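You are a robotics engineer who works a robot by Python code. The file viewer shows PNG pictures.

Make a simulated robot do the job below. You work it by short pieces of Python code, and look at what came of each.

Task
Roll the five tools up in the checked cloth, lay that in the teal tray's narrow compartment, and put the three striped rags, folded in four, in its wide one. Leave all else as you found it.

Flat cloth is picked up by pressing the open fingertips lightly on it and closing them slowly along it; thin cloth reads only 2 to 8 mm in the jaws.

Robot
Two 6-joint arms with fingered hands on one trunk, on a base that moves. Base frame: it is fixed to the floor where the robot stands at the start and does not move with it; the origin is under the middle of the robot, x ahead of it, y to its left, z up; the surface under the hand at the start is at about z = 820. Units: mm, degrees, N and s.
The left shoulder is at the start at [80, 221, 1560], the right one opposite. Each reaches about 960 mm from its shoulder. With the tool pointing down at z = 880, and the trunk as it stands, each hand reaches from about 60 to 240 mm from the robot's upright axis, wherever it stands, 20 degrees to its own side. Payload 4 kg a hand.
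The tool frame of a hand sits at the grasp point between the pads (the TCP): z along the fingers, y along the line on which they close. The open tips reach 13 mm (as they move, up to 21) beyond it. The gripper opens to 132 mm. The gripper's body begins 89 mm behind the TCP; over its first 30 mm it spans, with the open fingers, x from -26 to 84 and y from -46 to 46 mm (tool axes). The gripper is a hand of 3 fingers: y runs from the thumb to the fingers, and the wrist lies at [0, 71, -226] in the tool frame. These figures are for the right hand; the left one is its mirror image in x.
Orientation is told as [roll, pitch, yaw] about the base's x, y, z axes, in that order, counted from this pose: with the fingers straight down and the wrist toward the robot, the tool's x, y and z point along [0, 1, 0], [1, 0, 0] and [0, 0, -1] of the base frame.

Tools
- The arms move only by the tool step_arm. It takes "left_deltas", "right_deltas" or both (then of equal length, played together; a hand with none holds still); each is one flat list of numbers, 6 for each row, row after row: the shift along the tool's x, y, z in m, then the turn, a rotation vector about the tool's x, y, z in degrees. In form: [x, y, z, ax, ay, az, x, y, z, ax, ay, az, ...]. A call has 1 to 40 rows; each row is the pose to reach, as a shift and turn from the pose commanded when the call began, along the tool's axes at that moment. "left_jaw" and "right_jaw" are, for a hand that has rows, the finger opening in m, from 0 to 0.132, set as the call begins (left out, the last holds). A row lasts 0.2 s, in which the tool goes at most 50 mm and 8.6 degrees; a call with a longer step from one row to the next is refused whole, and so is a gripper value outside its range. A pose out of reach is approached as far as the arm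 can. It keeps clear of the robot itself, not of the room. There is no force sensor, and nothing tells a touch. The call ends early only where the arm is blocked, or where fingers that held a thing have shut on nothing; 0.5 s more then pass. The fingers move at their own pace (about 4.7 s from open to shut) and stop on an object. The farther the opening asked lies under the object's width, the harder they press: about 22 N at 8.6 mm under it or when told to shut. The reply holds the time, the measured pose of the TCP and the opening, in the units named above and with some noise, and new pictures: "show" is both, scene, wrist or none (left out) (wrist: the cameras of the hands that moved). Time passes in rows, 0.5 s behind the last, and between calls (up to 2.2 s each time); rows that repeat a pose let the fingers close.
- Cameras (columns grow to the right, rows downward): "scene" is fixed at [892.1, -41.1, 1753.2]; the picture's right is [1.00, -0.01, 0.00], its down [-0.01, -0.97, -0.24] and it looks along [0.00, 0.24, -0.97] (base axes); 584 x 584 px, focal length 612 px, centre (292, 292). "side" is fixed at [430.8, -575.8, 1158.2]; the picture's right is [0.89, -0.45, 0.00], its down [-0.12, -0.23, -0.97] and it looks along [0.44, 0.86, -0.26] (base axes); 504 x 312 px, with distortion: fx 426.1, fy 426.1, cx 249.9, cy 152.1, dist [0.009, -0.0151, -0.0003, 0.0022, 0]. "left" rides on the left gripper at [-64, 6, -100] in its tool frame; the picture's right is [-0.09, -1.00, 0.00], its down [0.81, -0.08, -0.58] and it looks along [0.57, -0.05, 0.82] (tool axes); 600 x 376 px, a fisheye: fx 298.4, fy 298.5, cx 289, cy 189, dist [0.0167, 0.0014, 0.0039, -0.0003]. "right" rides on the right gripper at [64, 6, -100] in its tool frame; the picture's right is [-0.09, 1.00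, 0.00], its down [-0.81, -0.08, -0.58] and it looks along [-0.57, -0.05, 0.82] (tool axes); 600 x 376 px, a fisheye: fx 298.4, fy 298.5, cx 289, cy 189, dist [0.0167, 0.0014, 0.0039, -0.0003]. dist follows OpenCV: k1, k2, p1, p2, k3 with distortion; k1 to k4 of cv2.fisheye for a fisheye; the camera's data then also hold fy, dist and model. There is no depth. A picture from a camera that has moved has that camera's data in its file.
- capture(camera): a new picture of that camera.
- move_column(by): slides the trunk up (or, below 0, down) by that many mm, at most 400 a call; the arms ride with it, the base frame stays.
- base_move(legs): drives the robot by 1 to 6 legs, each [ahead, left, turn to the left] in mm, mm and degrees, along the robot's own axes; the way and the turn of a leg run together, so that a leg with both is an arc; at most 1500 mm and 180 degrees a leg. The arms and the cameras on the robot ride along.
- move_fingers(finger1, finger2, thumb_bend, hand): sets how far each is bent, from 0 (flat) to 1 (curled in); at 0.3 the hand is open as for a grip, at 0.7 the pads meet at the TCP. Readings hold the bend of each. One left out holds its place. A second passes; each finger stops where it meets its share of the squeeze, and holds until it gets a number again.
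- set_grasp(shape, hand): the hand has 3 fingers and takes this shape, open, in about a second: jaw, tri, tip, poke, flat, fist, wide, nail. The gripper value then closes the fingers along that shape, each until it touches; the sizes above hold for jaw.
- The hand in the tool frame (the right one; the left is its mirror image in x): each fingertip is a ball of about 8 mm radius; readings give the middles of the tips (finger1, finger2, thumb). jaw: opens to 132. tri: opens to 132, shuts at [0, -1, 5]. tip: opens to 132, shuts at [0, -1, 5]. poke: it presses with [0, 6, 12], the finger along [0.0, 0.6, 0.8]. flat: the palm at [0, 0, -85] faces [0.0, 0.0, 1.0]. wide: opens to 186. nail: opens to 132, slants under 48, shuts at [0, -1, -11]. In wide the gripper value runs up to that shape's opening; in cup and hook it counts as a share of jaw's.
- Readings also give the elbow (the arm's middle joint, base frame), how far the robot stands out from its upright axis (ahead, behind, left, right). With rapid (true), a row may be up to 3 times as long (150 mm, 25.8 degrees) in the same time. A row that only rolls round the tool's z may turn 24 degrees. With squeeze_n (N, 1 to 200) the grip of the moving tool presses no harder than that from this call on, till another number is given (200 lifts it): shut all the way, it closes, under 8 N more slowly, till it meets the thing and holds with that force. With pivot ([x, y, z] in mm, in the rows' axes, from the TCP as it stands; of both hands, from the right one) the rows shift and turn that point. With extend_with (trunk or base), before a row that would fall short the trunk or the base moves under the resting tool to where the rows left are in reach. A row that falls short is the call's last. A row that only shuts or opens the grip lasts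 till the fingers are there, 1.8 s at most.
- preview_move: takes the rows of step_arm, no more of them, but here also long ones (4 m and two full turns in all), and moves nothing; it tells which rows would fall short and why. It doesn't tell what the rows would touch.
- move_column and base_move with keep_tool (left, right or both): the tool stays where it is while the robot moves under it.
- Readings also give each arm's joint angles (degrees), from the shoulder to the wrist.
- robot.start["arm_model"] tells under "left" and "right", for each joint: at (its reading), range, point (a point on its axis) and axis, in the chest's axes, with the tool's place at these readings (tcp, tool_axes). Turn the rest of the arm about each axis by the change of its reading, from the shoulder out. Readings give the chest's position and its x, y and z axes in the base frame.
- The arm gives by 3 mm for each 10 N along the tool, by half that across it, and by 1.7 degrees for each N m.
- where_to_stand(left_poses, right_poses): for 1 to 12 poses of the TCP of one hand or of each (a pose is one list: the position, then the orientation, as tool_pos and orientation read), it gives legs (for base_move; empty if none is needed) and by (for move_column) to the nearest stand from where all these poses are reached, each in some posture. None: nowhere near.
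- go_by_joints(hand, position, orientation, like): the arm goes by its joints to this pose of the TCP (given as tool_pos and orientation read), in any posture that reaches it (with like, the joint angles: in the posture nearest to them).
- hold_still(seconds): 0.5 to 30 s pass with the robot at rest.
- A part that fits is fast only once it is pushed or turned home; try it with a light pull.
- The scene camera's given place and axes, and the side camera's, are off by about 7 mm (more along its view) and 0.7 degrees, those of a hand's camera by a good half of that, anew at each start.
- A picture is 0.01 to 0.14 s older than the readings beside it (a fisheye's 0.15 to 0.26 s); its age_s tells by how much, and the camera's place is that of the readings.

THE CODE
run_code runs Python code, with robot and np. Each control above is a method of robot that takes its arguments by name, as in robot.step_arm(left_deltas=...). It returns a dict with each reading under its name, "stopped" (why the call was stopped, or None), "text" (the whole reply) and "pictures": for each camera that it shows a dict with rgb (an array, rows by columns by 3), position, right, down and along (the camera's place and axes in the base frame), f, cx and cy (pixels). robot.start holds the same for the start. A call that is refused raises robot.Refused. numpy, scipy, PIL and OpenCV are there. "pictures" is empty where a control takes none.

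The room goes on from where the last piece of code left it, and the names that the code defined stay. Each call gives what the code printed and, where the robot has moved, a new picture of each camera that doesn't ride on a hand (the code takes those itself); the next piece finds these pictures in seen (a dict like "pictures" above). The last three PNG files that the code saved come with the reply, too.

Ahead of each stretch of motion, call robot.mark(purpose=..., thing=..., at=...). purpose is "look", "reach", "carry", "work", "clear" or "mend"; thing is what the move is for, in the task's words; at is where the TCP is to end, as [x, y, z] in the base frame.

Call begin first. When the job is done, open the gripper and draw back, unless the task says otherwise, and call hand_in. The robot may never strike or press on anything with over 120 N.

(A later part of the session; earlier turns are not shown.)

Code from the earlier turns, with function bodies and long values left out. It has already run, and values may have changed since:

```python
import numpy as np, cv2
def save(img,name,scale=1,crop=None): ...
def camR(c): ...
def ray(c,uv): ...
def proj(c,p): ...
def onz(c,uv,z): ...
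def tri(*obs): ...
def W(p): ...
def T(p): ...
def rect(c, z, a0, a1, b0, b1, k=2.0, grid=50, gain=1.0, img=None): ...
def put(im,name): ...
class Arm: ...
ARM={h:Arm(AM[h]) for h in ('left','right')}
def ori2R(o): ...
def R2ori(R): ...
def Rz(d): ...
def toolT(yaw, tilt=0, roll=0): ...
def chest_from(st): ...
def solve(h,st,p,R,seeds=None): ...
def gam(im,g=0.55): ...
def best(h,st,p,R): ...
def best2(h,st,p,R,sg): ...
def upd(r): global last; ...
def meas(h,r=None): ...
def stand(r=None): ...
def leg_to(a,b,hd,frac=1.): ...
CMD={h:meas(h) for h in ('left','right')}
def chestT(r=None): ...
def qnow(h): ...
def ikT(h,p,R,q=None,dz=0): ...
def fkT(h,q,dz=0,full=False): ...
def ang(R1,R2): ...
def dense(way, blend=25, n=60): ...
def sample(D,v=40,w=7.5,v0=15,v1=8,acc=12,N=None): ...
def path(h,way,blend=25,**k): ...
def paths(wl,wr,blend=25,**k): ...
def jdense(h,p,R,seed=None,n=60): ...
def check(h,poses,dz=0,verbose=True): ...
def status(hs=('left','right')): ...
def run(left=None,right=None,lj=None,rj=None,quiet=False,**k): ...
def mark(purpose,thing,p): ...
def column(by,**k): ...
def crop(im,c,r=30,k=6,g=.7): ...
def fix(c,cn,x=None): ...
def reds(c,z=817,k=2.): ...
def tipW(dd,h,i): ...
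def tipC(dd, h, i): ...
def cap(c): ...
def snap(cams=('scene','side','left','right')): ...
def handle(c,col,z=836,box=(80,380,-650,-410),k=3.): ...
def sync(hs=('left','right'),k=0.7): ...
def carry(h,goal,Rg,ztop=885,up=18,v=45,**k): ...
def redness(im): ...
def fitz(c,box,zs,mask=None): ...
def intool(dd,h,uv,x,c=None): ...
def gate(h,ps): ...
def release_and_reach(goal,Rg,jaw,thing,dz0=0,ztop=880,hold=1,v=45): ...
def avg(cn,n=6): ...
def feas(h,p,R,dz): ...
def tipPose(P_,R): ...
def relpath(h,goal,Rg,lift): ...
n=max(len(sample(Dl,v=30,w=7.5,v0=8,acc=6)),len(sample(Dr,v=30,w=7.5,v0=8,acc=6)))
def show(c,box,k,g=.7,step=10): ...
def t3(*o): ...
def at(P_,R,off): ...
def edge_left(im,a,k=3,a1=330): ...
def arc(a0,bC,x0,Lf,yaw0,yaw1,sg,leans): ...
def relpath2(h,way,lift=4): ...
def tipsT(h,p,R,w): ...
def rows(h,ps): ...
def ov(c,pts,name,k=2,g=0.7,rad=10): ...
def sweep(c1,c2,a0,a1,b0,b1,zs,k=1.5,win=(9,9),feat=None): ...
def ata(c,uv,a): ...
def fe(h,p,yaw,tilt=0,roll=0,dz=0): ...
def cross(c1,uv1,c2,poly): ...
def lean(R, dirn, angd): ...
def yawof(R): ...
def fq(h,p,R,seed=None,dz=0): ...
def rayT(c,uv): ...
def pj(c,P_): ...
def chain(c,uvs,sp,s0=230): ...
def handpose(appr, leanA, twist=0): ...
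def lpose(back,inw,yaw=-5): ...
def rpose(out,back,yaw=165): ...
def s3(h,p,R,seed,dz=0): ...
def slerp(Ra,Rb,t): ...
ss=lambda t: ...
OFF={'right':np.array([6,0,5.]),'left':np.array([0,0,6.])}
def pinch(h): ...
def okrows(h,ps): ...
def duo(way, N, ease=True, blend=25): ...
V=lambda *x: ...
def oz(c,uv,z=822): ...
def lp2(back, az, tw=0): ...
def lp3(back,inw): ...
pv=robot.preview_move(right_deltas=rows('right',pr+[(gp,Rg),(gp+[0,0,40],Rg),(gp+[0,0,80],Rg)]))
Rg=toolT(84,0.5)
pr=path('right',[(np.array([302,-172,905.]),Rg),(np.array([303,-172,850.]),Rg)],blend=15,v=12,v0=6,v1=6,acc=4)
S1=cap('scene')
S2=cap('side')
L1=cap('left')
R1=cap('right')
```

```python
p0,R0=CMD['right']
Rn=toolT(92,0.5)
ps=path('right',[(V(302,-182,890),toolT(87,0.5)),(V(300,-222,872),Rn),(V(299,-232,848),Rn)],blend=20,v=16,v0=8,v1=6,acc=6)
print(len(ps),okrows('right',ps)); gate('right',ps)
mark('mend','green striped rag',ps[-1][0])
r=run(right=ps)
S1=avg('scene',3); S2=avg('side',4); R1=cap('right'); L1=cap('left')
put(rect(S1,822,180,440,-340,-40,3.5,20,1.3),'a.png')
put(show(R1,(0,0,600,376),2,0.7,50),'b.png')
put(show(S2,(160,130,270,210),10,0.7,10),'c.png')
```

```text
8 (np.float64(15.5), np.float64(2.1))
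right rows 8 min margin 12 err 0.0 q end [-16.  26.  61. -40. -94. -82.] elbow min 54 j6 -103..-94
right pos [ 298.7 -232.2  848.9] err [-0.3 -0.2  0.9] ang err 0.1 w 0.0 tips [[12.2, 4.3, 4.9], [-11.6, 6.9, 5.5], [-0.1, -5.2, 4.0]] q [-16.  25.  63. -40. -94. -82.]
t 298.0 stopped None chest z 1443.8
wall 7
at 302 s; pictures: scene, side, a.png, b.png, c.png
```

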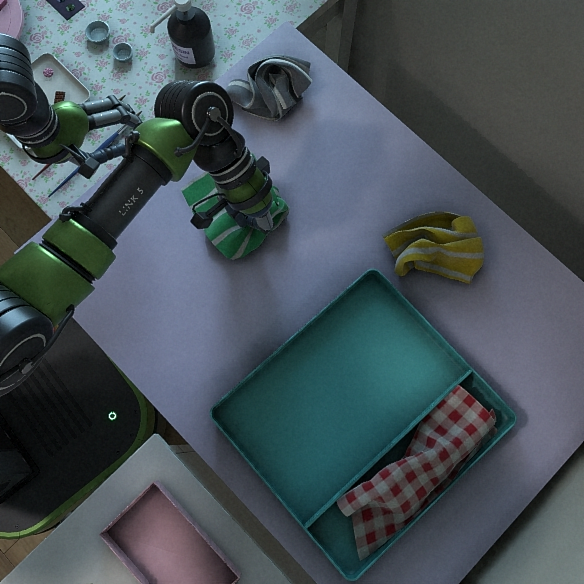

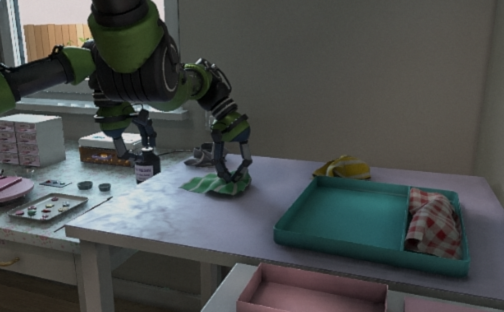

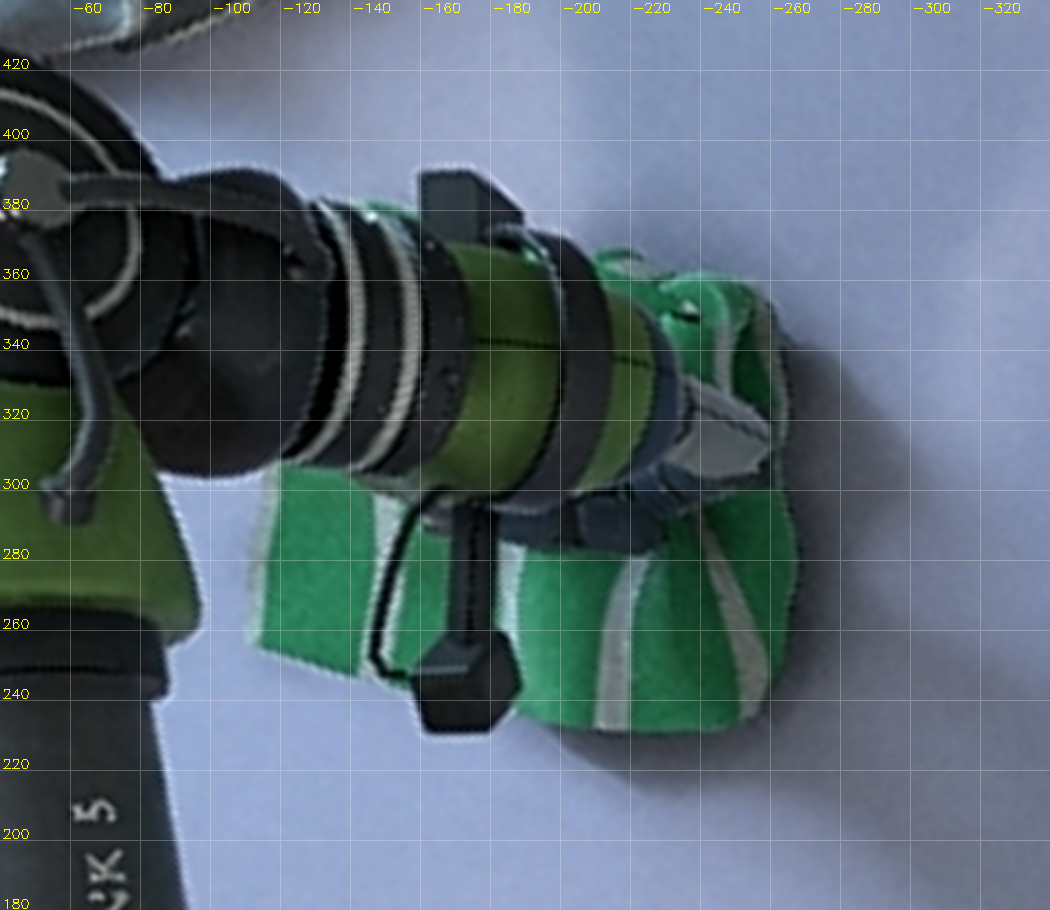

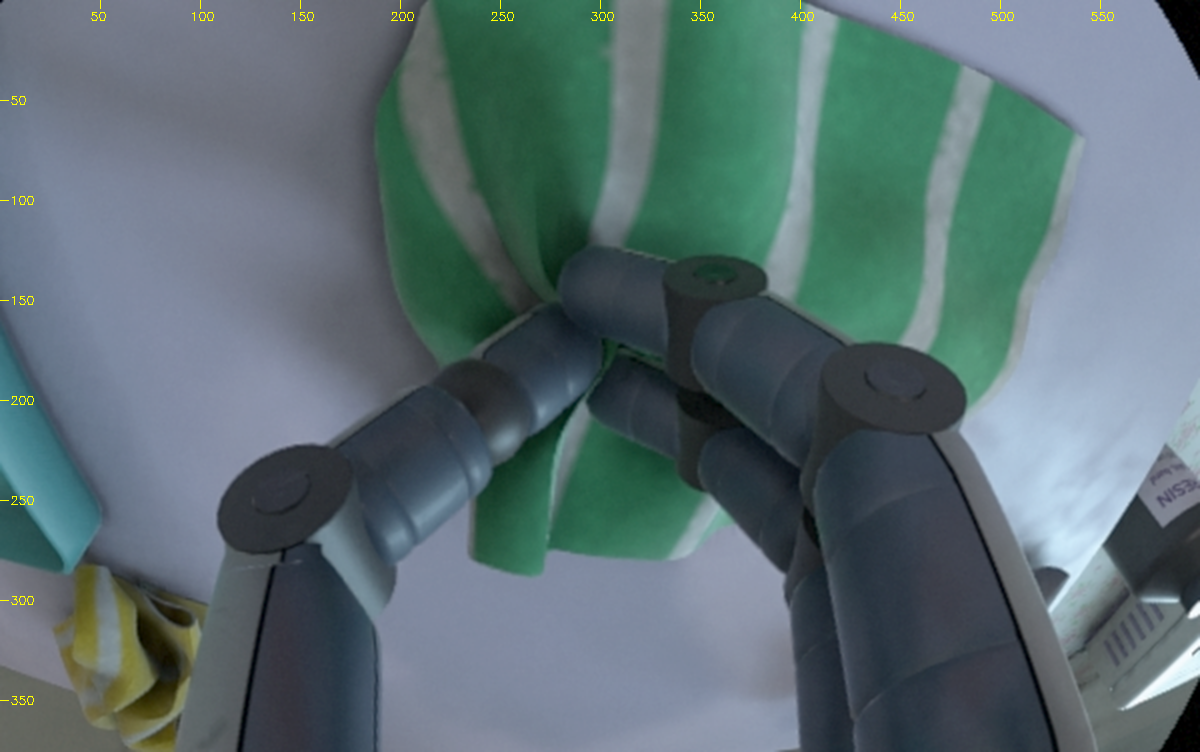

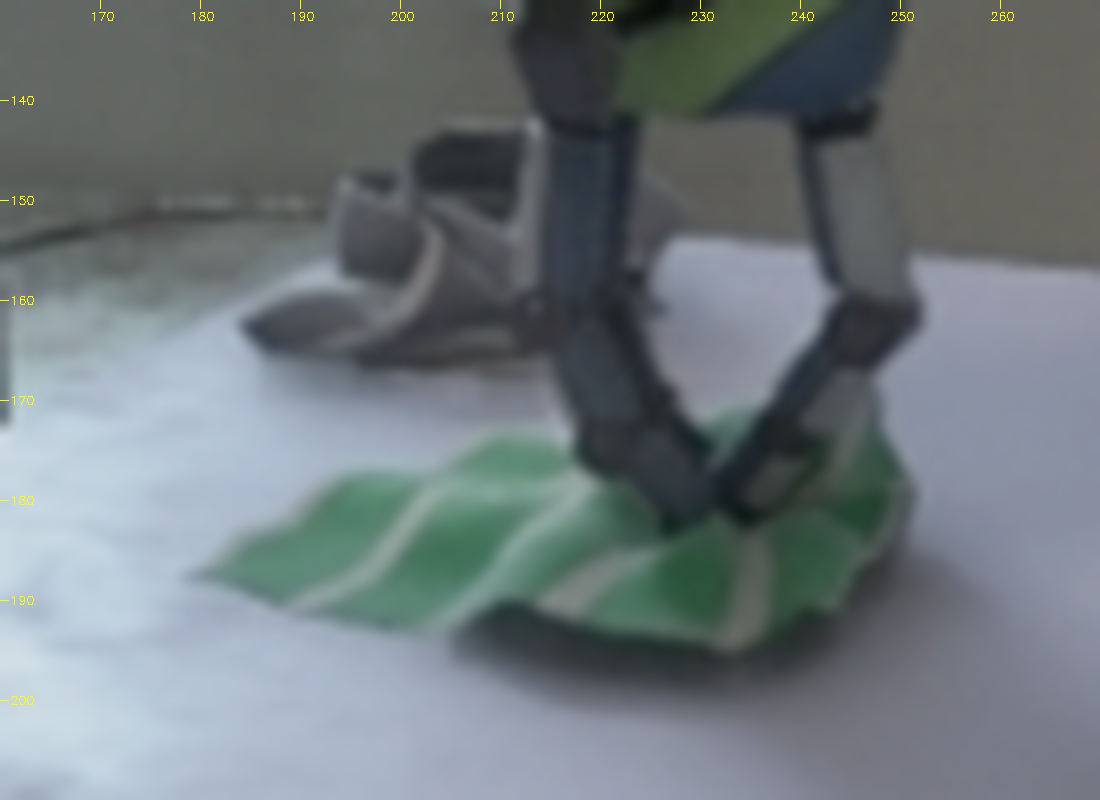

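```python
L1=avg('left',4); R1=avg('right',4); S2=avg('side',10)
put(show(L1,(220,0,440,100),5,0.7,10),'a.png')
put(show(R1,(380,0,600,260),4,0.7,10),'b.png')
put(show(S2,(172,160,232,200),18,0.7,5),'c.png')
print(t3((R1,(542,68)),(S2,(178.5,187.3))))
print(oz(R1,(542,68),823),oz(S2,(178.5,187.3),823))
```

```text
(array([ 257.9, -111.5,  823.9]), [0.0, 0.0])
[ 258.1 -110.7  823. ] [ 260.2 -110.2  823. ]
at 302 s; pictures: a.png, b.png, c.png
```

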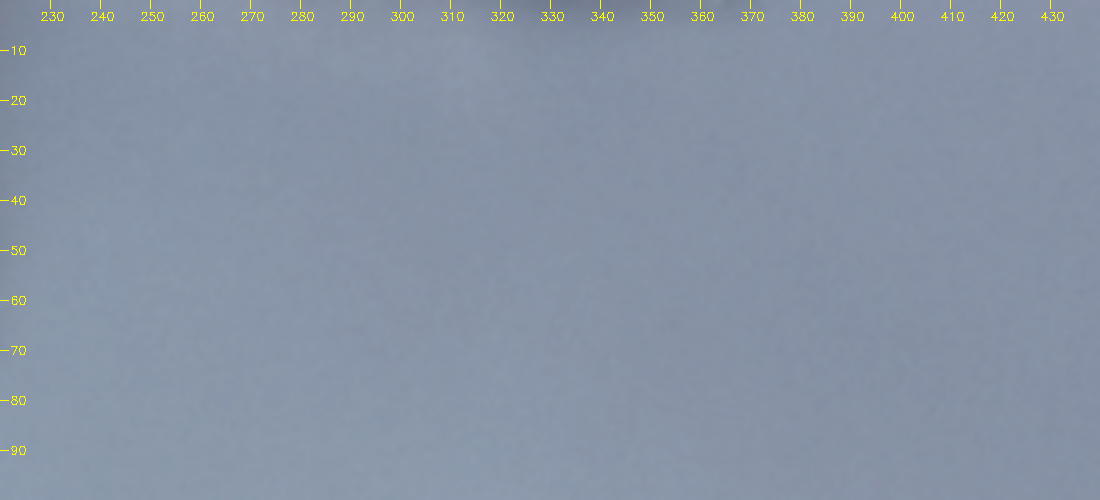

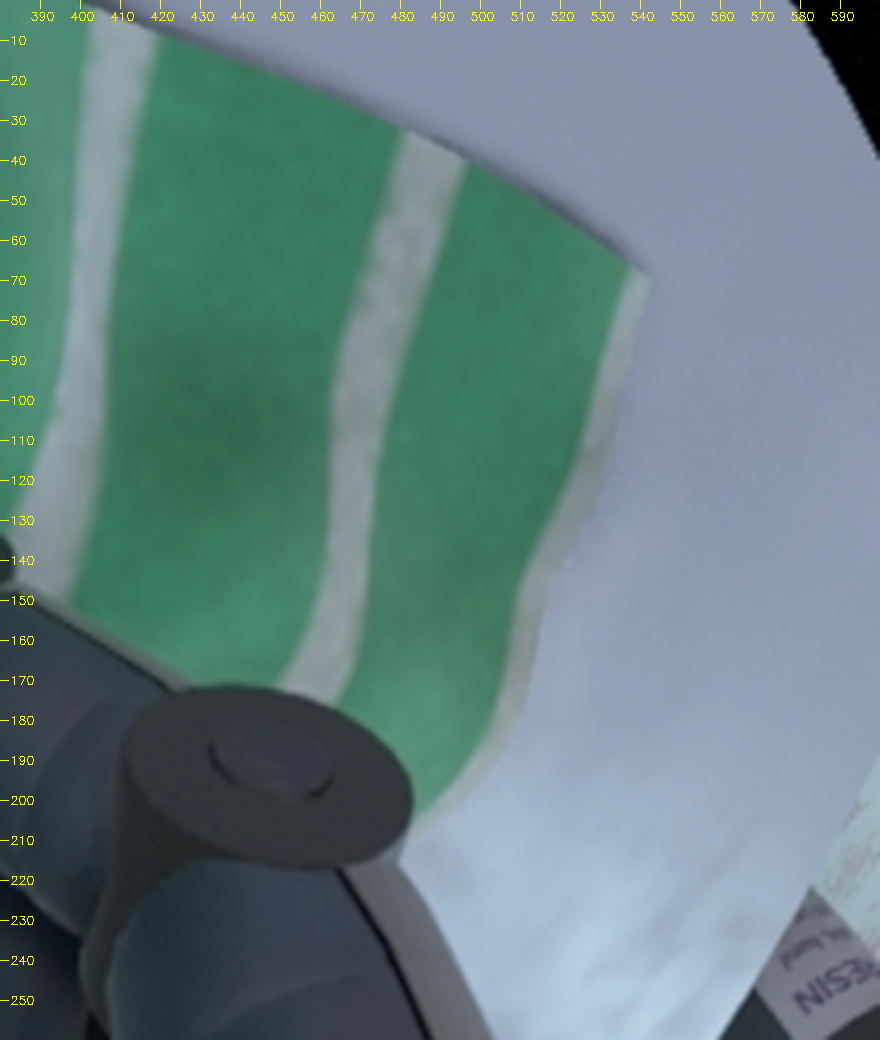

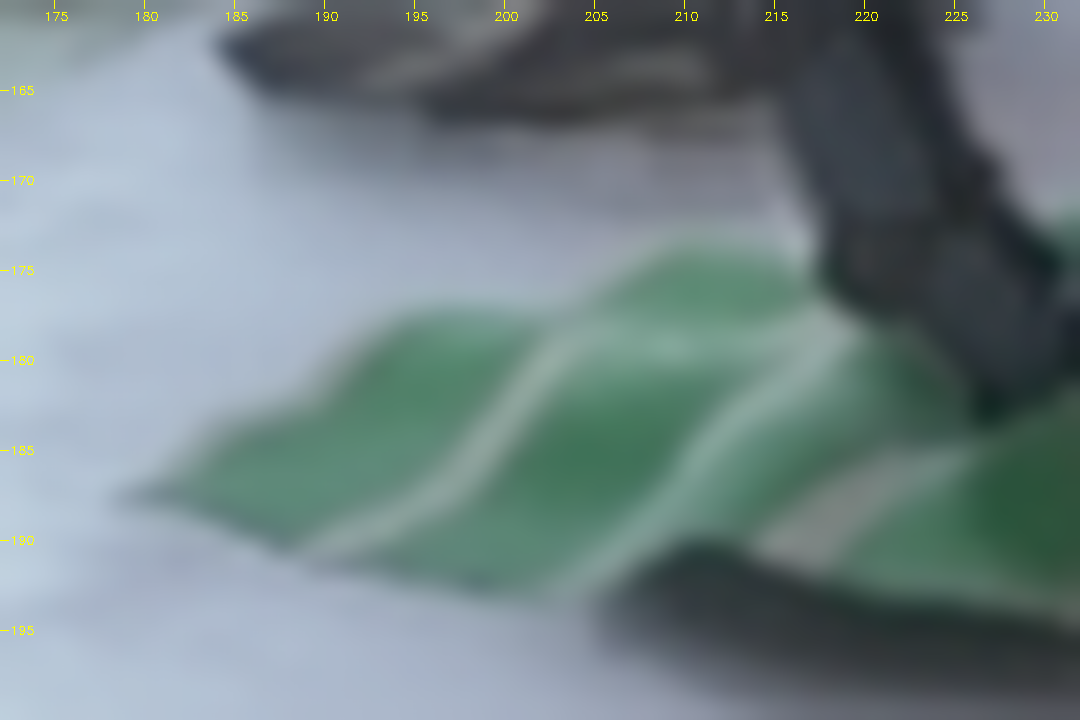

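```python
def best(h,p,R,dz=0):
    out=[]
    for j7 in (-140,-60,20,100,160):
        for j5 in (-40,0,40):
            q,e=ikT(h,np.array(p,float),R,[0,15,80,j5,-85,j7],dz)
            if e<1: out.append((round(ARM[h].margin(q)),tuple(q.round(0).astype(int))))
    if not out: return None
    out=sorted(set(out),reverse=True); return out[0][0],[int(x) for x in out[0][1]]
for dz in (0,70,135):
    print('dz',dz)
    for a in (-25,):
        for z in (1015,1060):
            print(' front',a,z,'L',best('left',(a,-50,z),toolT(180),dz),'R',best('right',(a,-275,z),toolT(168),dz))
            print(' front out15',a,z,'L',best('left',(a,-50,z),toolT(180,0,-15),dz),'R',best('right',(a,-275,z),toolT(168,0,15),dz))
    for z in (1015,1060):
        print(' left',z,'L',best('left',(350,15,z),toolT(90),dz),'R',best('right',(125,15,z),toolT(95),dz))
    for p in ((250,-50,960),(130,-50,840)):
        print(' lay',p,'L',best('left',p,toolT(180),dz),'R',best('right',(p[0],-275,p[2]),toolT(168),dz))
```

```text
dz 0
 front -25 1015 L (8, [-61, -13, 139, -37, -104, -130]) R None
 front out15 -25 1015 L (2, [-55, -23, 145, -27, -88, -122]) R None
 front -25 1060 L (3, [-61, -8, 144, -39, -112, -136]) R None
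 front out15 -25 1060 L None R None
 left 1015 L (14, [-5, 31, 82, 40, -101, 112]) R None
 left 1060 L (9, [-5, 33, 86, 41, -106, 116]) R None
 lay (250, -50, 960) L (21, [-27, 12, 102, -20, -79, -151]) R (3, [-5, 8, 107, -8, -75, -169])
 lay (130, -50, 840) L (38, [-37, -6, 102, -28, -67, -134]) R (6, [-5, -13, 109, -9, -56, -166])
dz 70
 front -25 1015 L (17, [-61, -18, 130, -36, -93, -122]) R (4, [-5, -38, 142, -8, -65, -168])
 front out15 -25 1015 L (12, [-55, -27, 135, -28, -76, -116]) R (1, [19, -38, 141, 21, -66, 171])
 front -25 1060 L (11, [-61, -15, 136, -37, -100, -127]) R None
 front out15 -25 1060 L (5, [-55, -25, 142, -27, -84, -120]) R None
 left 1015 L (22, [-5, 29, 74, 39, -93, 106]) R None
 left 1060 L (16, [-5, 30, 79, 40, -99, 110]) R None
 lay (250, -50, 960) L (25, [-27, 9, 93, -21, -68, -147]) R (5, [-5, 6, 98, -8, -64, -167])
 lay (130, -50, 840) L (45, [-37, -5, 89, -31, -57, -127]) R (9, [-5, -12, 96, -11, -45, -163])
dz 135
 front -25 1015 L (26, [-61, -20, 121, -36, -84, -115]) R (6, [-4, -38, 131, -9, -54, -166])
 front out15 -25 1015 L (22, [-55, -28, 125, -30, -66, -110]) R (6, [19, -38, 130, 24, -56, 166])
 front -25 1060 L (20, [-61, -19, 127, -36, -90, -120]) R (5, [-5, -38, 139, -8, -61, -167])
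 front out15 -25 1060 L (15, [-55, -28, 132, -28, -73, -114]) R (3, [19, -38, 137, 22, -63, 169])
 left 1015 L (30, [-5, 28, 63, 40, -85, 99]) R None
 left 1060 L (24, [-5, 28, 71, 39, -91, 104]) R None
 lay (250, -50, 960) L (30, [-27, 9, 82, -23, -58, -142]) R (7, [-5, 5, 87, -9, -53, -165])
 lay (130, -50, 840) L (53, [-37, -1, 74, -36, -47, -119]) R (12, [-5, -9, 82, -14, -34, -160])
at 302 s; pictures: none, as the robot has not moved
```

```python
p0,R0=CMD['right']
RW=rpose(50,0,158); pW=V(150,-400,975)
print(best('right',pW,RW), best('right',pW-V(0,0,0),RW,135))
pr=[(p0+V(0,0,dz_),R0) for dz_ in (0,1,3,8)]
Dr=dense([pr[-1],(V(296,-238,905),toolT(98)),(V(230,-340,950),lean(toolT(130),-90,22)),(pW,RW)],blend=30)
pr+=sample(Dr,v=32,w=7.5,v0=12,v1=8)
RL=toolT(122,2); pL=V(276,-140,872)
Dl=jdense('left',V(262,-75,905),toolT(100,1),seed=[-25,10,90,30,-85,120])
Dl2=dense([Dl[-1],(pL,RL)],blend=0)
D=Dl+Dl2[1:]
pl=sample(D,v=30,w=7.6,v0=10,v1=6)
print(len(pl),len(pr),okrows('left',pl),okrows('right',pr)); gate('left',pl); gate('right',pr)
print(np.array([p for p,R in pl]).round(0)[::2])
n=max(len(pl),len(pr)); pl2=pl+[pl[-1]]*(n-len(pl)); pr2=pr+[pr[-1]]*(n-len(pr))
pv=robot.preview_move(left_deltas=rows('left',pl2),right_deltas=rows('right',pr2)); print(pv['text'][:600])
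```

```text
None (16, [42, 0, 82, 61, -67, 156])
20 18 (np.float64(24.9), np.float64(7.4)) (np.float64(27.9), np.float64(7.5))
left rows 20 min margin 11 err 0.0 q end [-26.  19.  77.  21. -58. 147.] elbow min 77 j6 -104..-58
right rows 18 min margin 0 err 45.6 q end [  42.   -0.  105.   55.  -79. -172.] elbow min 61 j6 -97..-76
Traceback (most recent call last):
  File "code161", line 13, in <module>
    print(len(pl),len(pr),okrows('left',pl),okrows('right',pr)); gate('left',pl); gate('right',pr)
                                                                                  ~~~~^^^^^^^^^^^^
  File "code29", line 3, in gate
    m,e=check(h,ps); assert e<1 and m>0.3,('path not in reach',m,e)
                            ^^^^^^^^^^^^^
AssertionError: ('path not in reach', np.float64(0.0), np.float64(45.59759093631314))
at 302 s; pictures: none, as the robot has not moved
```

```python
for p in ((200,-230,950),(150,-380,975)):
  for dz in (0,135):
    print(p,dz)
    for yaw in (100,120,140,155):
        print('  yaw',yaw,[s3('right',p,toolT(yaw,0,ro),[10,10,80,0,-70,-yaw],dz) for ro in (0,30,50,70)])
print('left hang')
for dz in (0,135):
  for z in (1100,1170):
    for p in ((250,-130),(150,-100),(-25,-50)):
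        print(dz,z,p,[s3('left',(p[0],p[1],z),toolT(yaw),[-30,10,100,20,-90,140],dz) for yaw in (80,100,122)])
```

```text
(200, -230, 950) 0
  yaw 100 ['102/-43/-109/-102', '117/-42/-85/-80', '118/-51/-64/-57', '110/-73/-49/-22']
  yaw 120 ['107/-38/-97/-118', '120/-28/-69/-102', '119/-24/-42/-91', '111/-33/-14/-69']
  yaw 140 ['110/-30/-87/-135', '119/-6/-61/-131', '116/19/-42/-140', '106/63/-31/-170']
  yaw 155 ['113/-21/-80/-149', '117/11/-62/-152', '111/39/-53/-164', '100/70/-50/-172!']
(200, -230, 950) 135
  yaw 100 ['82/-40/-92/-88', '95/-46/-68/-64', '93/-62/-52/-36', '81/-93/-46/8']
  yaw 120 ['86/-39/-80/-104', '98/-35/-50/-88', '94/-43/-24/-68', '82/36/13/-136']
  yaw 140 ['90/-33/-67/-123', '97/-8/-39/-127', '91/36/-22/-160', '73/102/-33/-172!']
  yaw 155 ['93/-25/-59/-139', '95/16/-40/-159', '86/56/-38/-172!', '65/92/-49/-172!']
(150, -380, 975) 0
  yaw 100 ['115/-39/-101/-121', '128/-26/-72/-105', '127/-20/-44/-96', '118/-14/-14/-89']
  yaw 120 ['119/-30/-91/-138', '127/-4/-65/-134', '123/22/-46/-144', '114/62/-37/-170']
  yaw 140 ['122/-17/-83/-156', '123/18/-69/-161', '116/45/-63/-170', '105/70/-61/-172!']
  yaw 155 ['122/-6/-80/-172', '119/30/-76/-172!', '109/53/-75/-172!', '96/73/-76/-172!']
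(150, -380, 975) 135
  yaw 100 ['97/-38/-83/-108', '107/-32/-52/-92', '103/-35/-24/-78', '91/24/8/-126']
  yaw 120 ['100/-32/-71/-126', '106/-5/-42/-131', '100/38/-27/-163', '84/93/-35/-172!']
  yaw 140 ['103/-20/-61/-149', '102/23/-47/-170', '93/57/-49/-172!', '74/84/-58/-172!']
  yaw 155 ['103/-7/-57/-169', '98/36/-57/-172!', '84/60/-63/-172!', '61/81/-71/-172!']
left hang
0 1100 (250, -130) ['97/40/-109/128', '102/31/-101/143', '106/17/-95/161']
0 1100 (150, -100) ['118/41/-114/136', '122/30/-107/149', '125/15/-101/165']
0 1100 (-25, -50) ['147/38/-115/147!', '147/23/-109/160!', '147/5/-105/172!']
0 1170 (250, -130) ['100/43/-115/134!', '105/32/-109/148', '108/17/-104/163']
0 1170 (150, -100) ['121/45/-115/144!', '125/32/-115/155!', '128/16/-113/169']
0 1170 (-25, -50) ['147/45/-115/161!', '147/26/-115/168!', '147/5/-115/172!']
135 1100 (250, -130) ['86/38/-94/116', '91/30/-84/133', '95/17/-76/155']
135 1100 (150, -100) ['107/37/-97/121', '111/28/-87/138', '114/15/-79/160']
135 1100 (-25, -50) ['134/33/-92/130', '136/22/-81/149', '137/4/-75/172!']
135 1170 (250, -130) ['93/39/-102/122', '98/30/-93/138', '101/17/-86/158']
135 1170 (150, -100) ['114/39/-106/129', '118/29/-97/144', '121/14/-91/163']
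135 1170 (-25, -50) ['142/35/-104/138', '145/22/-95/154', '146/4/-89/172!']
at 302 s; pictures: none, as the robot has not moved
```

```python
p0,R0=CMD['right']
RW=toolT(132,0,32); pW=V(165,-345,965)
pr=[(p0+V(0,0,dz_),R0) for dz_ in (0,1,3,8)]
Dr=dense([pr[-1],(V(296,-238,905),toolT(98)),(V(230,-315,950),toolT(115,0,16)),(pW,RW)],blend=30)
pr+=sample(Dr,v=28,w=7.0,v0=12,v1=8)
print(len(pl),len(pr),okrows('left',pl),okrows('right',pr)); gate('left',pl); gate('right',pr)
print(np.array([p for p,R in pl]).round(0)[::2])
n=max(len(pl),len(pr)); pl2=pl+[pl[-1]]*(n-len(pl)); pr2=pr+[pr[-1]]*(n-len(pr))
pv=robot.preview_move(left_deltas=rows('left',pl2),right_deltas=rows('right',pr2)); print(pv['text'][:600])
```

```text
20 15 (np.float64(24.9), np.float64(7.4)) (np.float64(26.0), np.float64(6.5))
left rows 20 min margin 11 err 0.0 q end [-26.  19.  77.  21. -58. 147.] elbow min 77 j6 -104..-58
right rows 15 min margin 18 err 0.0 q end [  18.  -13.  124.    6.  -62. -144.] elbow min 61 j6 -97..-62
[[ 245.  -33.  911.]
 [ 258.  -31.  911.]
 [ 268.  -29.  908.]
 [ 274.  -29.  905.]
 [ 275.  -33.  902.]
 [ 273.  -39.  899.]
 [ 269.  -51.  899.]
 [ 264.  -66.  902.]
 [ 267.  -97.  894.]
 [ 275. -133.  875.]]
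every row is in reach
left fingertips at the last pose, as now bent (base frame): [[729.0, 368.0, 867.0], [723.0, 345.0, 867.0], [771.0, 345.0, 869.0]]
right fingertips at the last pose, as now bent (base frame): [[804.0, 119.0, 955.0], [803.0, 140.0, 967.0], [814.0, 127.0, 962.0]]
at 302 s; pictures: scene, side
```

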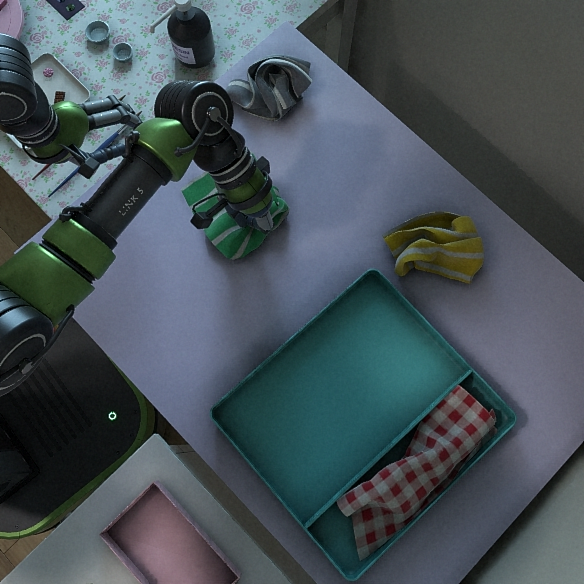

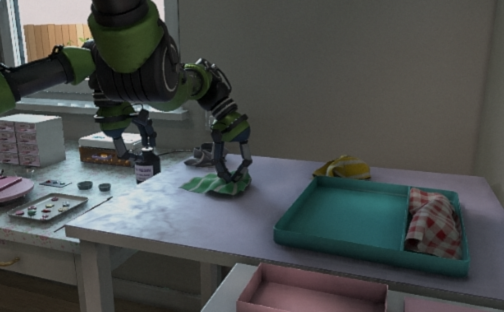

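```python
mark('reach','green striped rag',pl[-1][0])
r=run(left=pl,right=pr,rj=40,lj=26)
S1=avg('scene',3); S2=avg('side',4); R1=cap('right'); L1=cap('left')
put(rect(L1,823,200,400,-280,-60,4.5,20,1.3),'a.png')
put(show(L1,(0,0,600,376),2,0.7,50),'b.png')
put(show(R1,(0,0,600,376),2,0.7,50),'c.png')
```

```text
left pos [ 275.7 -139.7  872.3] err [-0.3  0.3  0.3] ang err 0.2 w 24.8 tips [[-12.1, 20.7, 5.9], [11.9, 20.9, 5.7], [-0.1, -21.6, 3.7]] q [-26.  18.  78.  21. -59. 148.]
right pos [ 165.4 -345.6  965.2] err [ 0.4 -0.6  0.2] ang err 0.4 w 40.0 tips [[12.0, 28.0, 5.4], [-12.6, 27.8, 4.9], [-0.5, -30.3, 3.7]] q [  18.  -13.  124.    6.  -62. -144.]
t 306.2 stopped None chest z 1443.7
wall 10
at 306 s; pictures: scene, side, a.png, b.png, c.png
```

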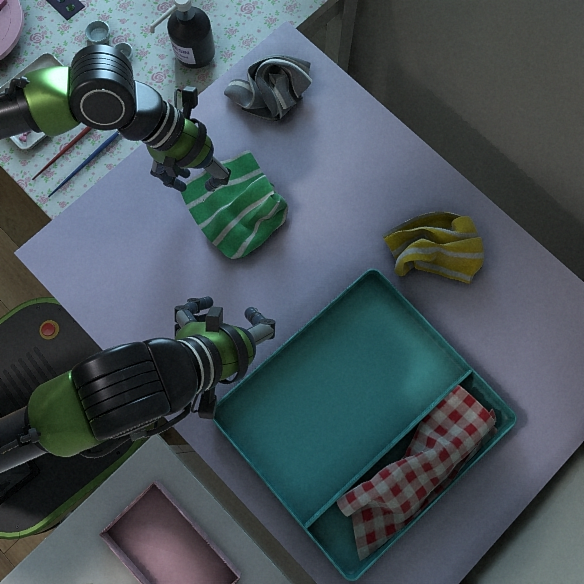

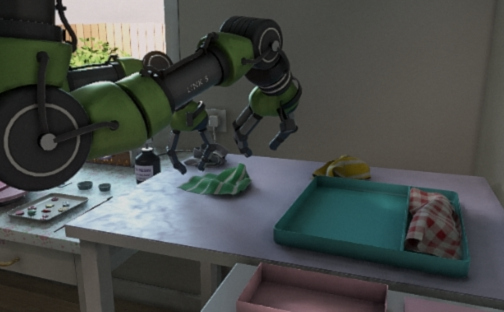

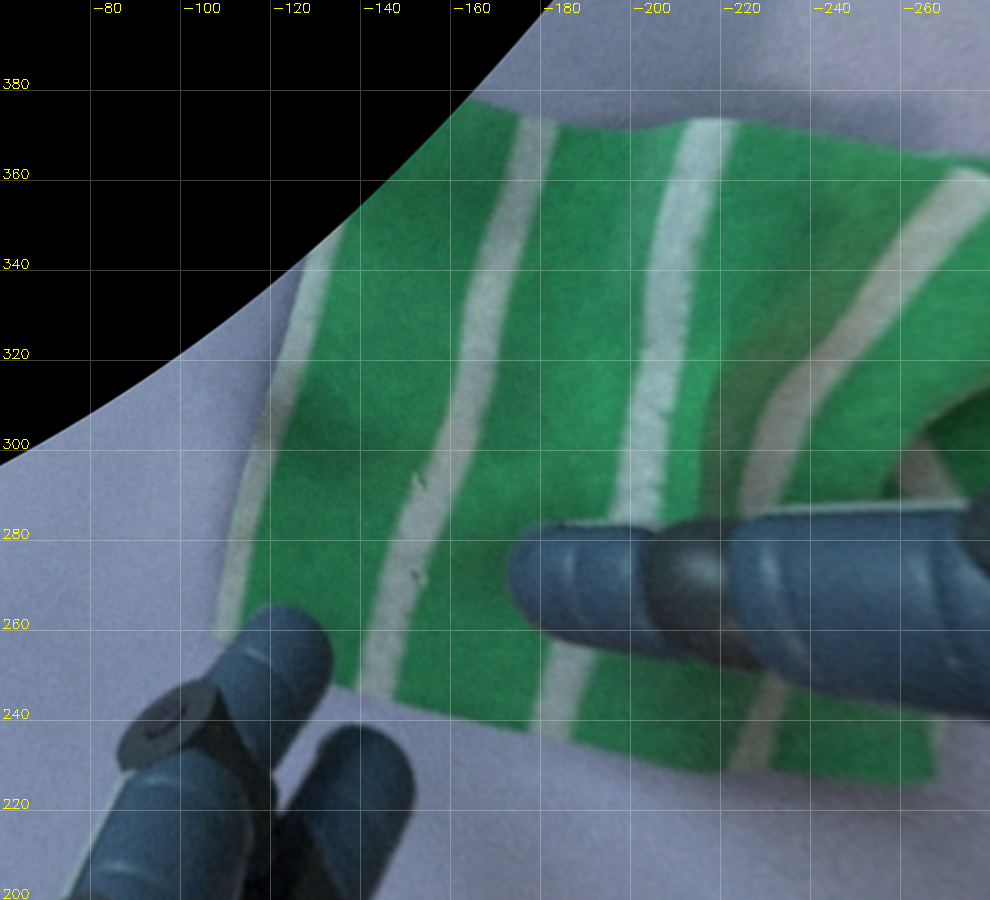

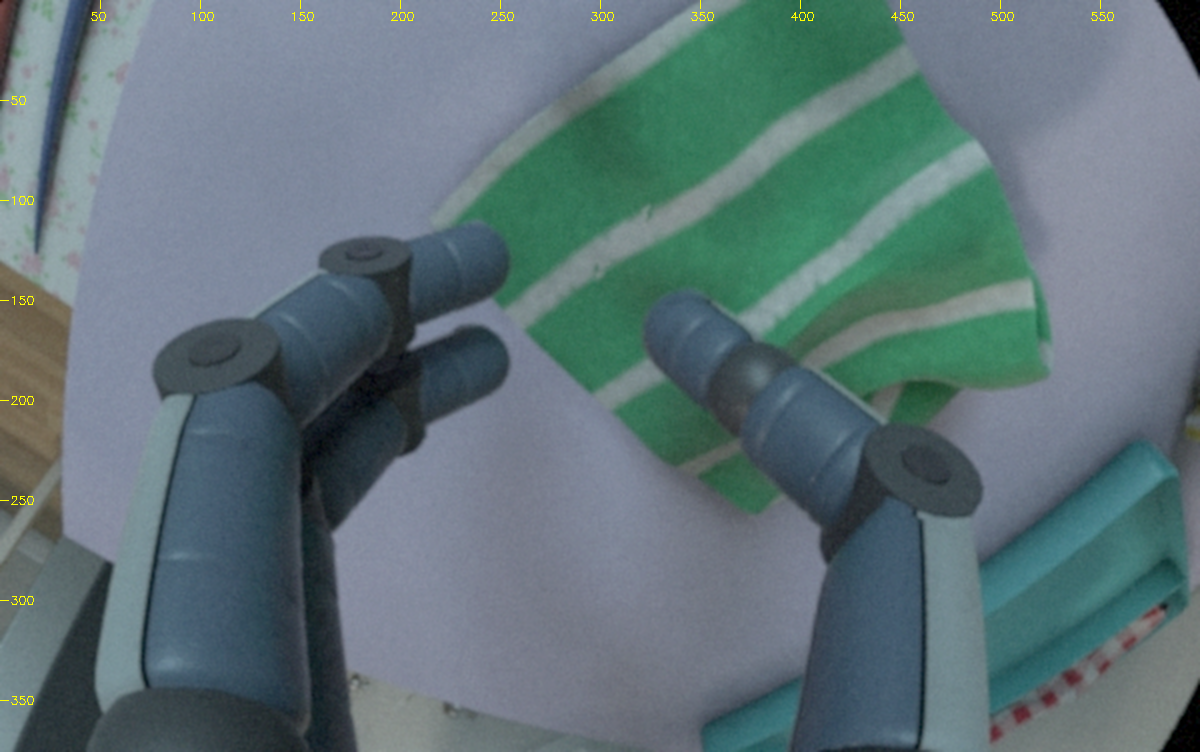

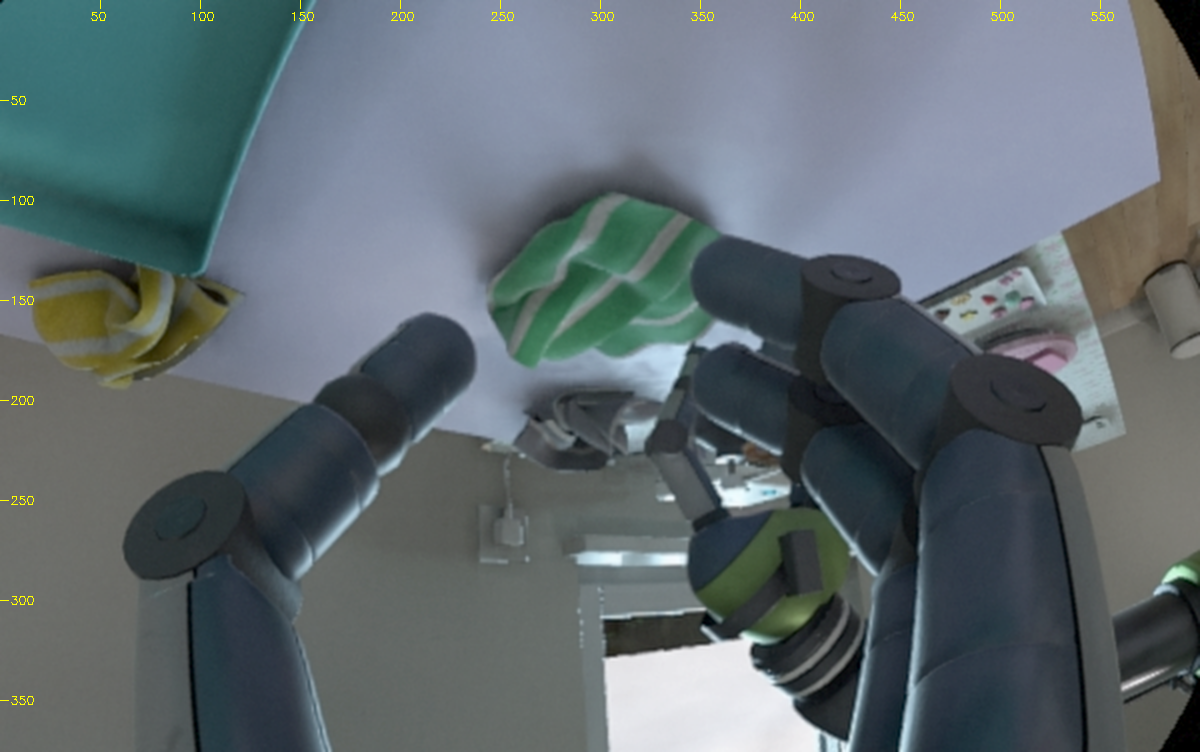

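```python
S1=avg('scene',8); S2=avg('side',12); L1=avg('left',8)
put(show(L1,(200,0,420,260),4.5,0.8,10),'a.png')
put(show(S2,(172,160,258,202),13,0.6,5),'b.png')
put(rect(S1,826,210,400,-290,-80,5,20,1.3),'c.png')
```

```text
at 306 s; pictures: a.png, b.png, c.png
```

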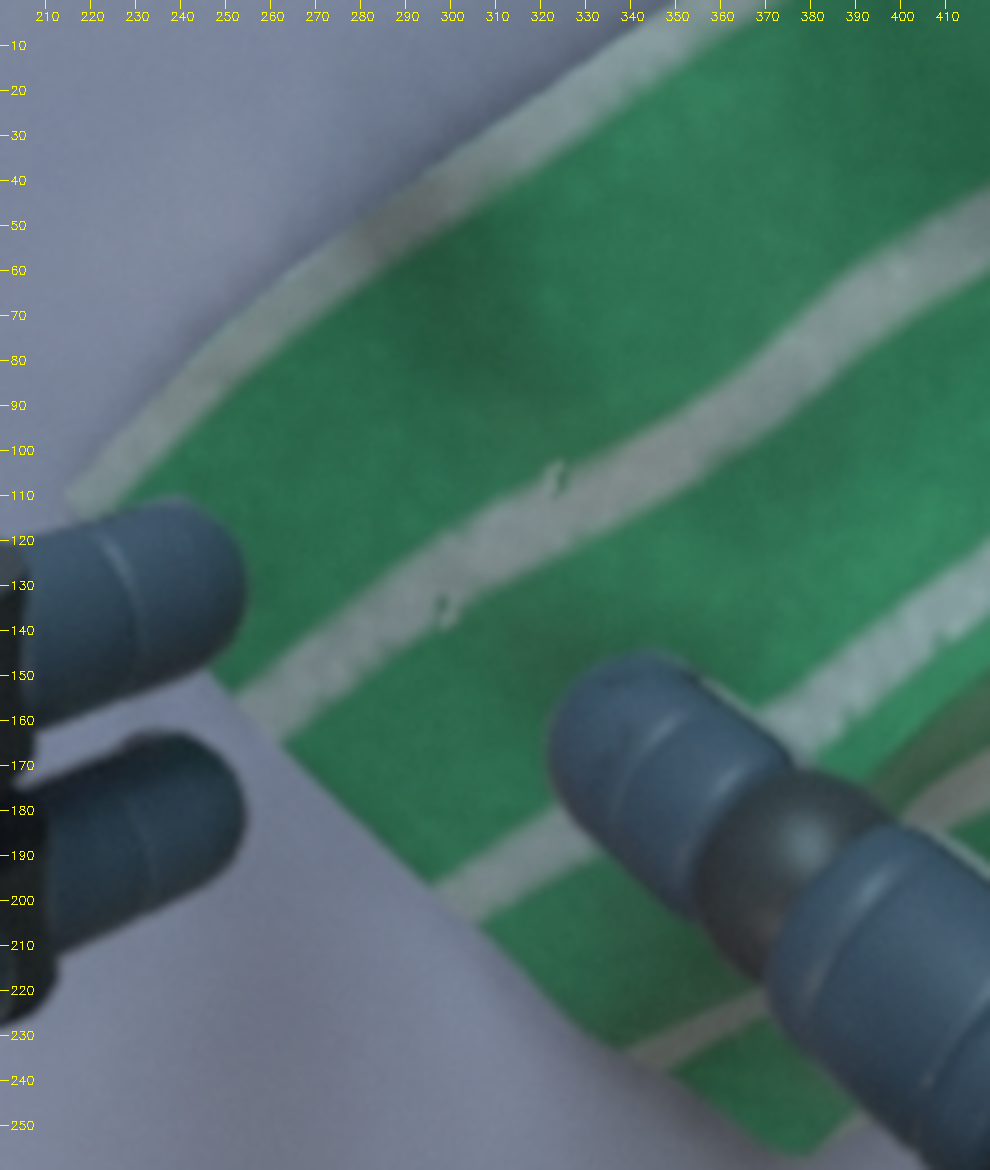

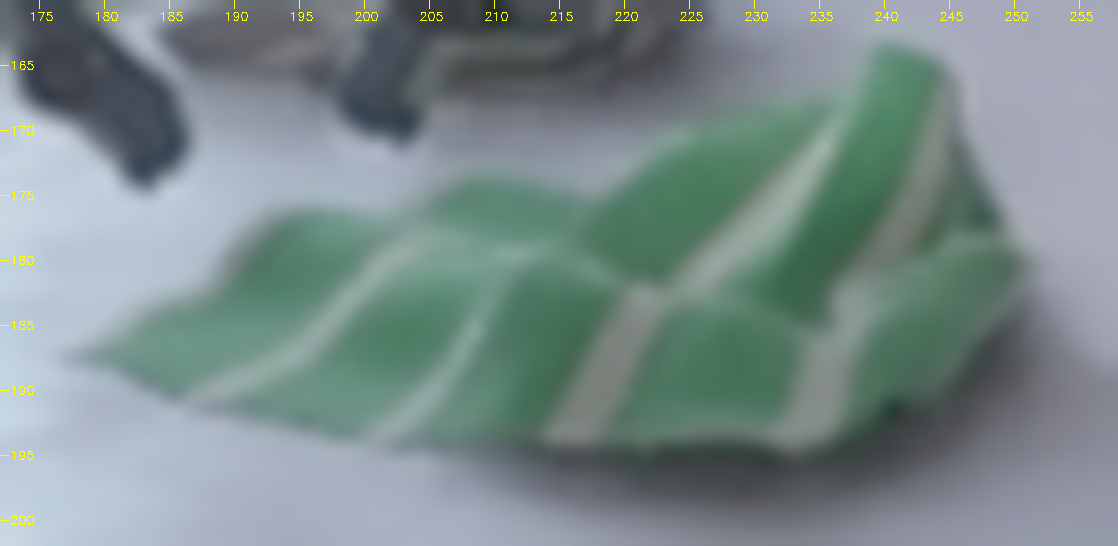

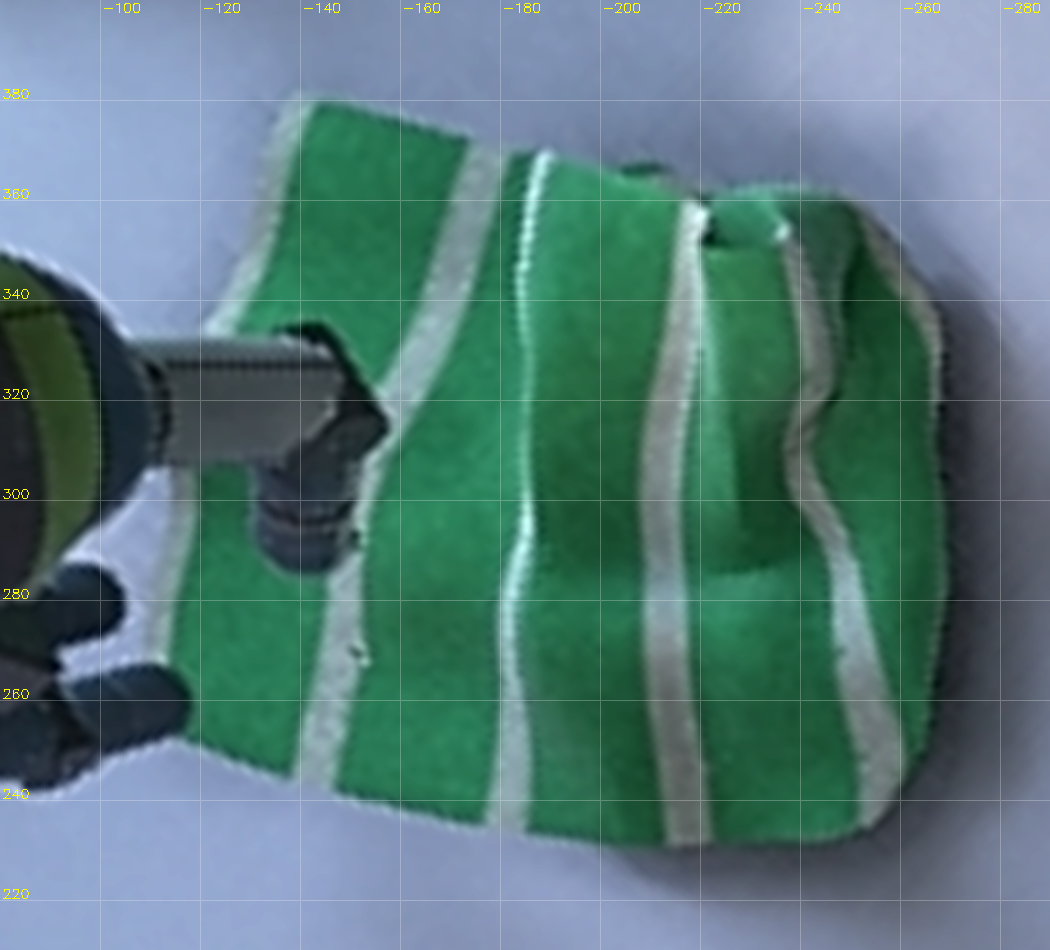

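```python
def pvw(L,Rr,n=6):
    # L,Rr: lists of way poses
    def lin(h,way):
        out=[];prev=CMD[h]
        for w in way:
            for t in np.linspace(0,1,n+1)[1:]:
                out.append((prev[0]+(np.array(w[0],float)-prev[0])*t,slerp(prev[1],w[1],t)))
            prev=(np.array(w[0],float),w[1])
        return out
    a=lin('left',L); b=lin('right',Rr)
    t=robot.preview_move(left_deltas=rows('left',a),right_deltas=rows('right',b))['text']
    return t.split('\n')[0][:260]
for yl in (50,65,85):
  for yr,ro in ((118,0),(118,10),(118,20),(95,0),(95,12),(95,24)):
    RL=toolT(yl); RR=toolT(yr,0,ro)
    print(yl,yr,ro,s3('left',(352,-158,837),RL,[-25,15,70,30,-80,90]),pvw([((352,-158,870),RL),((352,-158,837),RL)],[((200,-200,900),RR),((277,-142,837),RR)]))
```

```text
50 118 0 30/37/-86/70! left hand would fall short: row 6, 7, 8, 9, 10, 11, 12 (row 6: the arm is stretched; short by 12.0 mm and 10.0 degrees; the last pose is in reach with the trunk moved by -100.0 mm; with extend_with the robot looks for a place from which the rows are in reach)
50 118 10 30/37/-86/70! left hand would fall short: row 6, 7, 8, 9, 10, 11, 12 (row 6: the arm is stretched; short by 12.0 mm and 10.0 degrees; the last pose is in reach with the trunk moved by -100.0 mm; with extend_with the robot looks for a place from which the rows are in reach)
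50 118 20 30/37/-86/70! left hand would fall short: row 6, 7, 8, 9, 10, 11, 12 (row 6: the arm is stretched; short by 12.0 mm and 10.0 degrees; the last pose is in reach with the trunk moved by -100.0 mm; with extend_with the robot looks for a place from which the rows are in reach)
50 95 0 30/37/-86/70! left hand would fall short: row 6, 7, 8, 9, 10, 11, 12 (row 6: the arm is stretched; short by 12.0 mm and 10.0 degrees; the last pose is in reach with the trunk moved by -100.0 mm; with extend_with the robot looks for a place from which the rows are in reach)
50 95 12 30/37/-86/70! left hand would fall short: row 6, 7, 8, 9, 10, 11, 12 (row 6: the arm is stretched; short by 12.0 mm and 10.0 degrees; the last pose is in reach with the trunk moved by -100.0 mm; with extend_with the robot looks for a place from which the rows are in reach)
50 95 24 30/37/-86/70! left hand would fall short: row 6, 7, 8, 9, 10, 11, 12 (row 6: the arm is stretched; short by 12.0 mm and 10.0 degrees; the last pose is in reach with the trunk moved by -100.0 mm; with extend_with the robot looks for a place from which the rows are in reach)
65 118 0 30/40/-77/81! left hand would fall short: row 6, 7, 8, 9, 10, 11, 12 (row 6: the arm is stretched; short by 4.0 mm and 2.0 degrees; the last pose is in reach with the trunk moved by -50.0 mm; with extend_with the robot looks for a place from which the rows are in reach)
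65 118 10 30/40/-77/81! left hand would fall short: row 6, 7, 8, 9, 10, 11, 12 (row 6: the arm is stretched; short by 4.0 mm and 2.0 degrees; the last pose is in reach with the trunk moved by -50.0 mm; with extend_with the robot looks for a place from which the rows are in reach)
65 118 20 30/40/-77/81! left hand would fall short: row 6, 7, 8, 9, 10, 11, 12 (row 6: the arm is stretched; short by 4.0 mm and 2.0 degrees; the last pose is in reach with the trunk moved by -50.0 mm; with extend_with the robot looks for a place from which the rows are in reach)
65 95 0 30/40/-77/81! left hand would fall short: row 6, 7, 8, 9, 10, 11, 12 (row 6: the arm is stretched; short by 4.0 mm and 2.0 degrees; the last pose is in reach with the trunk moved by -50.0 mm; with extend_with the robot looks for a place from which the rows are in reach)
65 95 12 30/40/-77/81! left hand would fall short: row 6, 7, 8, 9, 10, 11, 12 (row 6: the arm is stretched; short by 4.0 mm and 2.0 degrees; the last pose is in reach with the trunk moved by -50.0 mm; with extend_with the robot looks for a place from which the rows are in reach)
65 95 24 30/40/-77/81! left hand would fall short: row 6, 7, 8, 9, 10, 11, 12 (row 6: the arm is stretched; short by 4.0 mm and 2.0 degrees; the last pose is in reach with the trunk moved by -50.0 mm; with extend_with the robot looks for a place from which the rows are in reach)
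85 118 0 3/48/-54/84! right hand would fall short: row 10, 11, 12 (row 10: the arm would meet the other arm; short by 7.0 mm and 0.0 degrees; no clear posture reaches the last pose from here; it does with the base 71.0 mm ahead and 71.0 to the left; it does with the tool turned by 
85 118 10 3/48/-54/84! every row is in reach
85 118 20 3/48/-54/84! every row is in reach
85 95 0 3/48/-54/84! right hand would fall short: row 9, 10, 11, 12 (row 9: the arm would meet the other arm; short by 18.0 mm and 0.0 degrees; no clear posture reaches the last pose from here; it does with the base 0.0 mm ahead and 100.0 to the left and the trunk moved by -150.0;
85 95 12 3/48/-54/84! right hand would fall short: row 11, 12 (row 11: the arm would meet the other arm; short by 6.0 mm and 0.0 degrees; no clear posture reaches the last pose from here; it does with the base 71.0 mm ahead and 71.0 to the left; it does with the tool turned by [19.
85 95 24 3/48/-54/84! every row is in reach
at 306 s; pictures: scene, side
```

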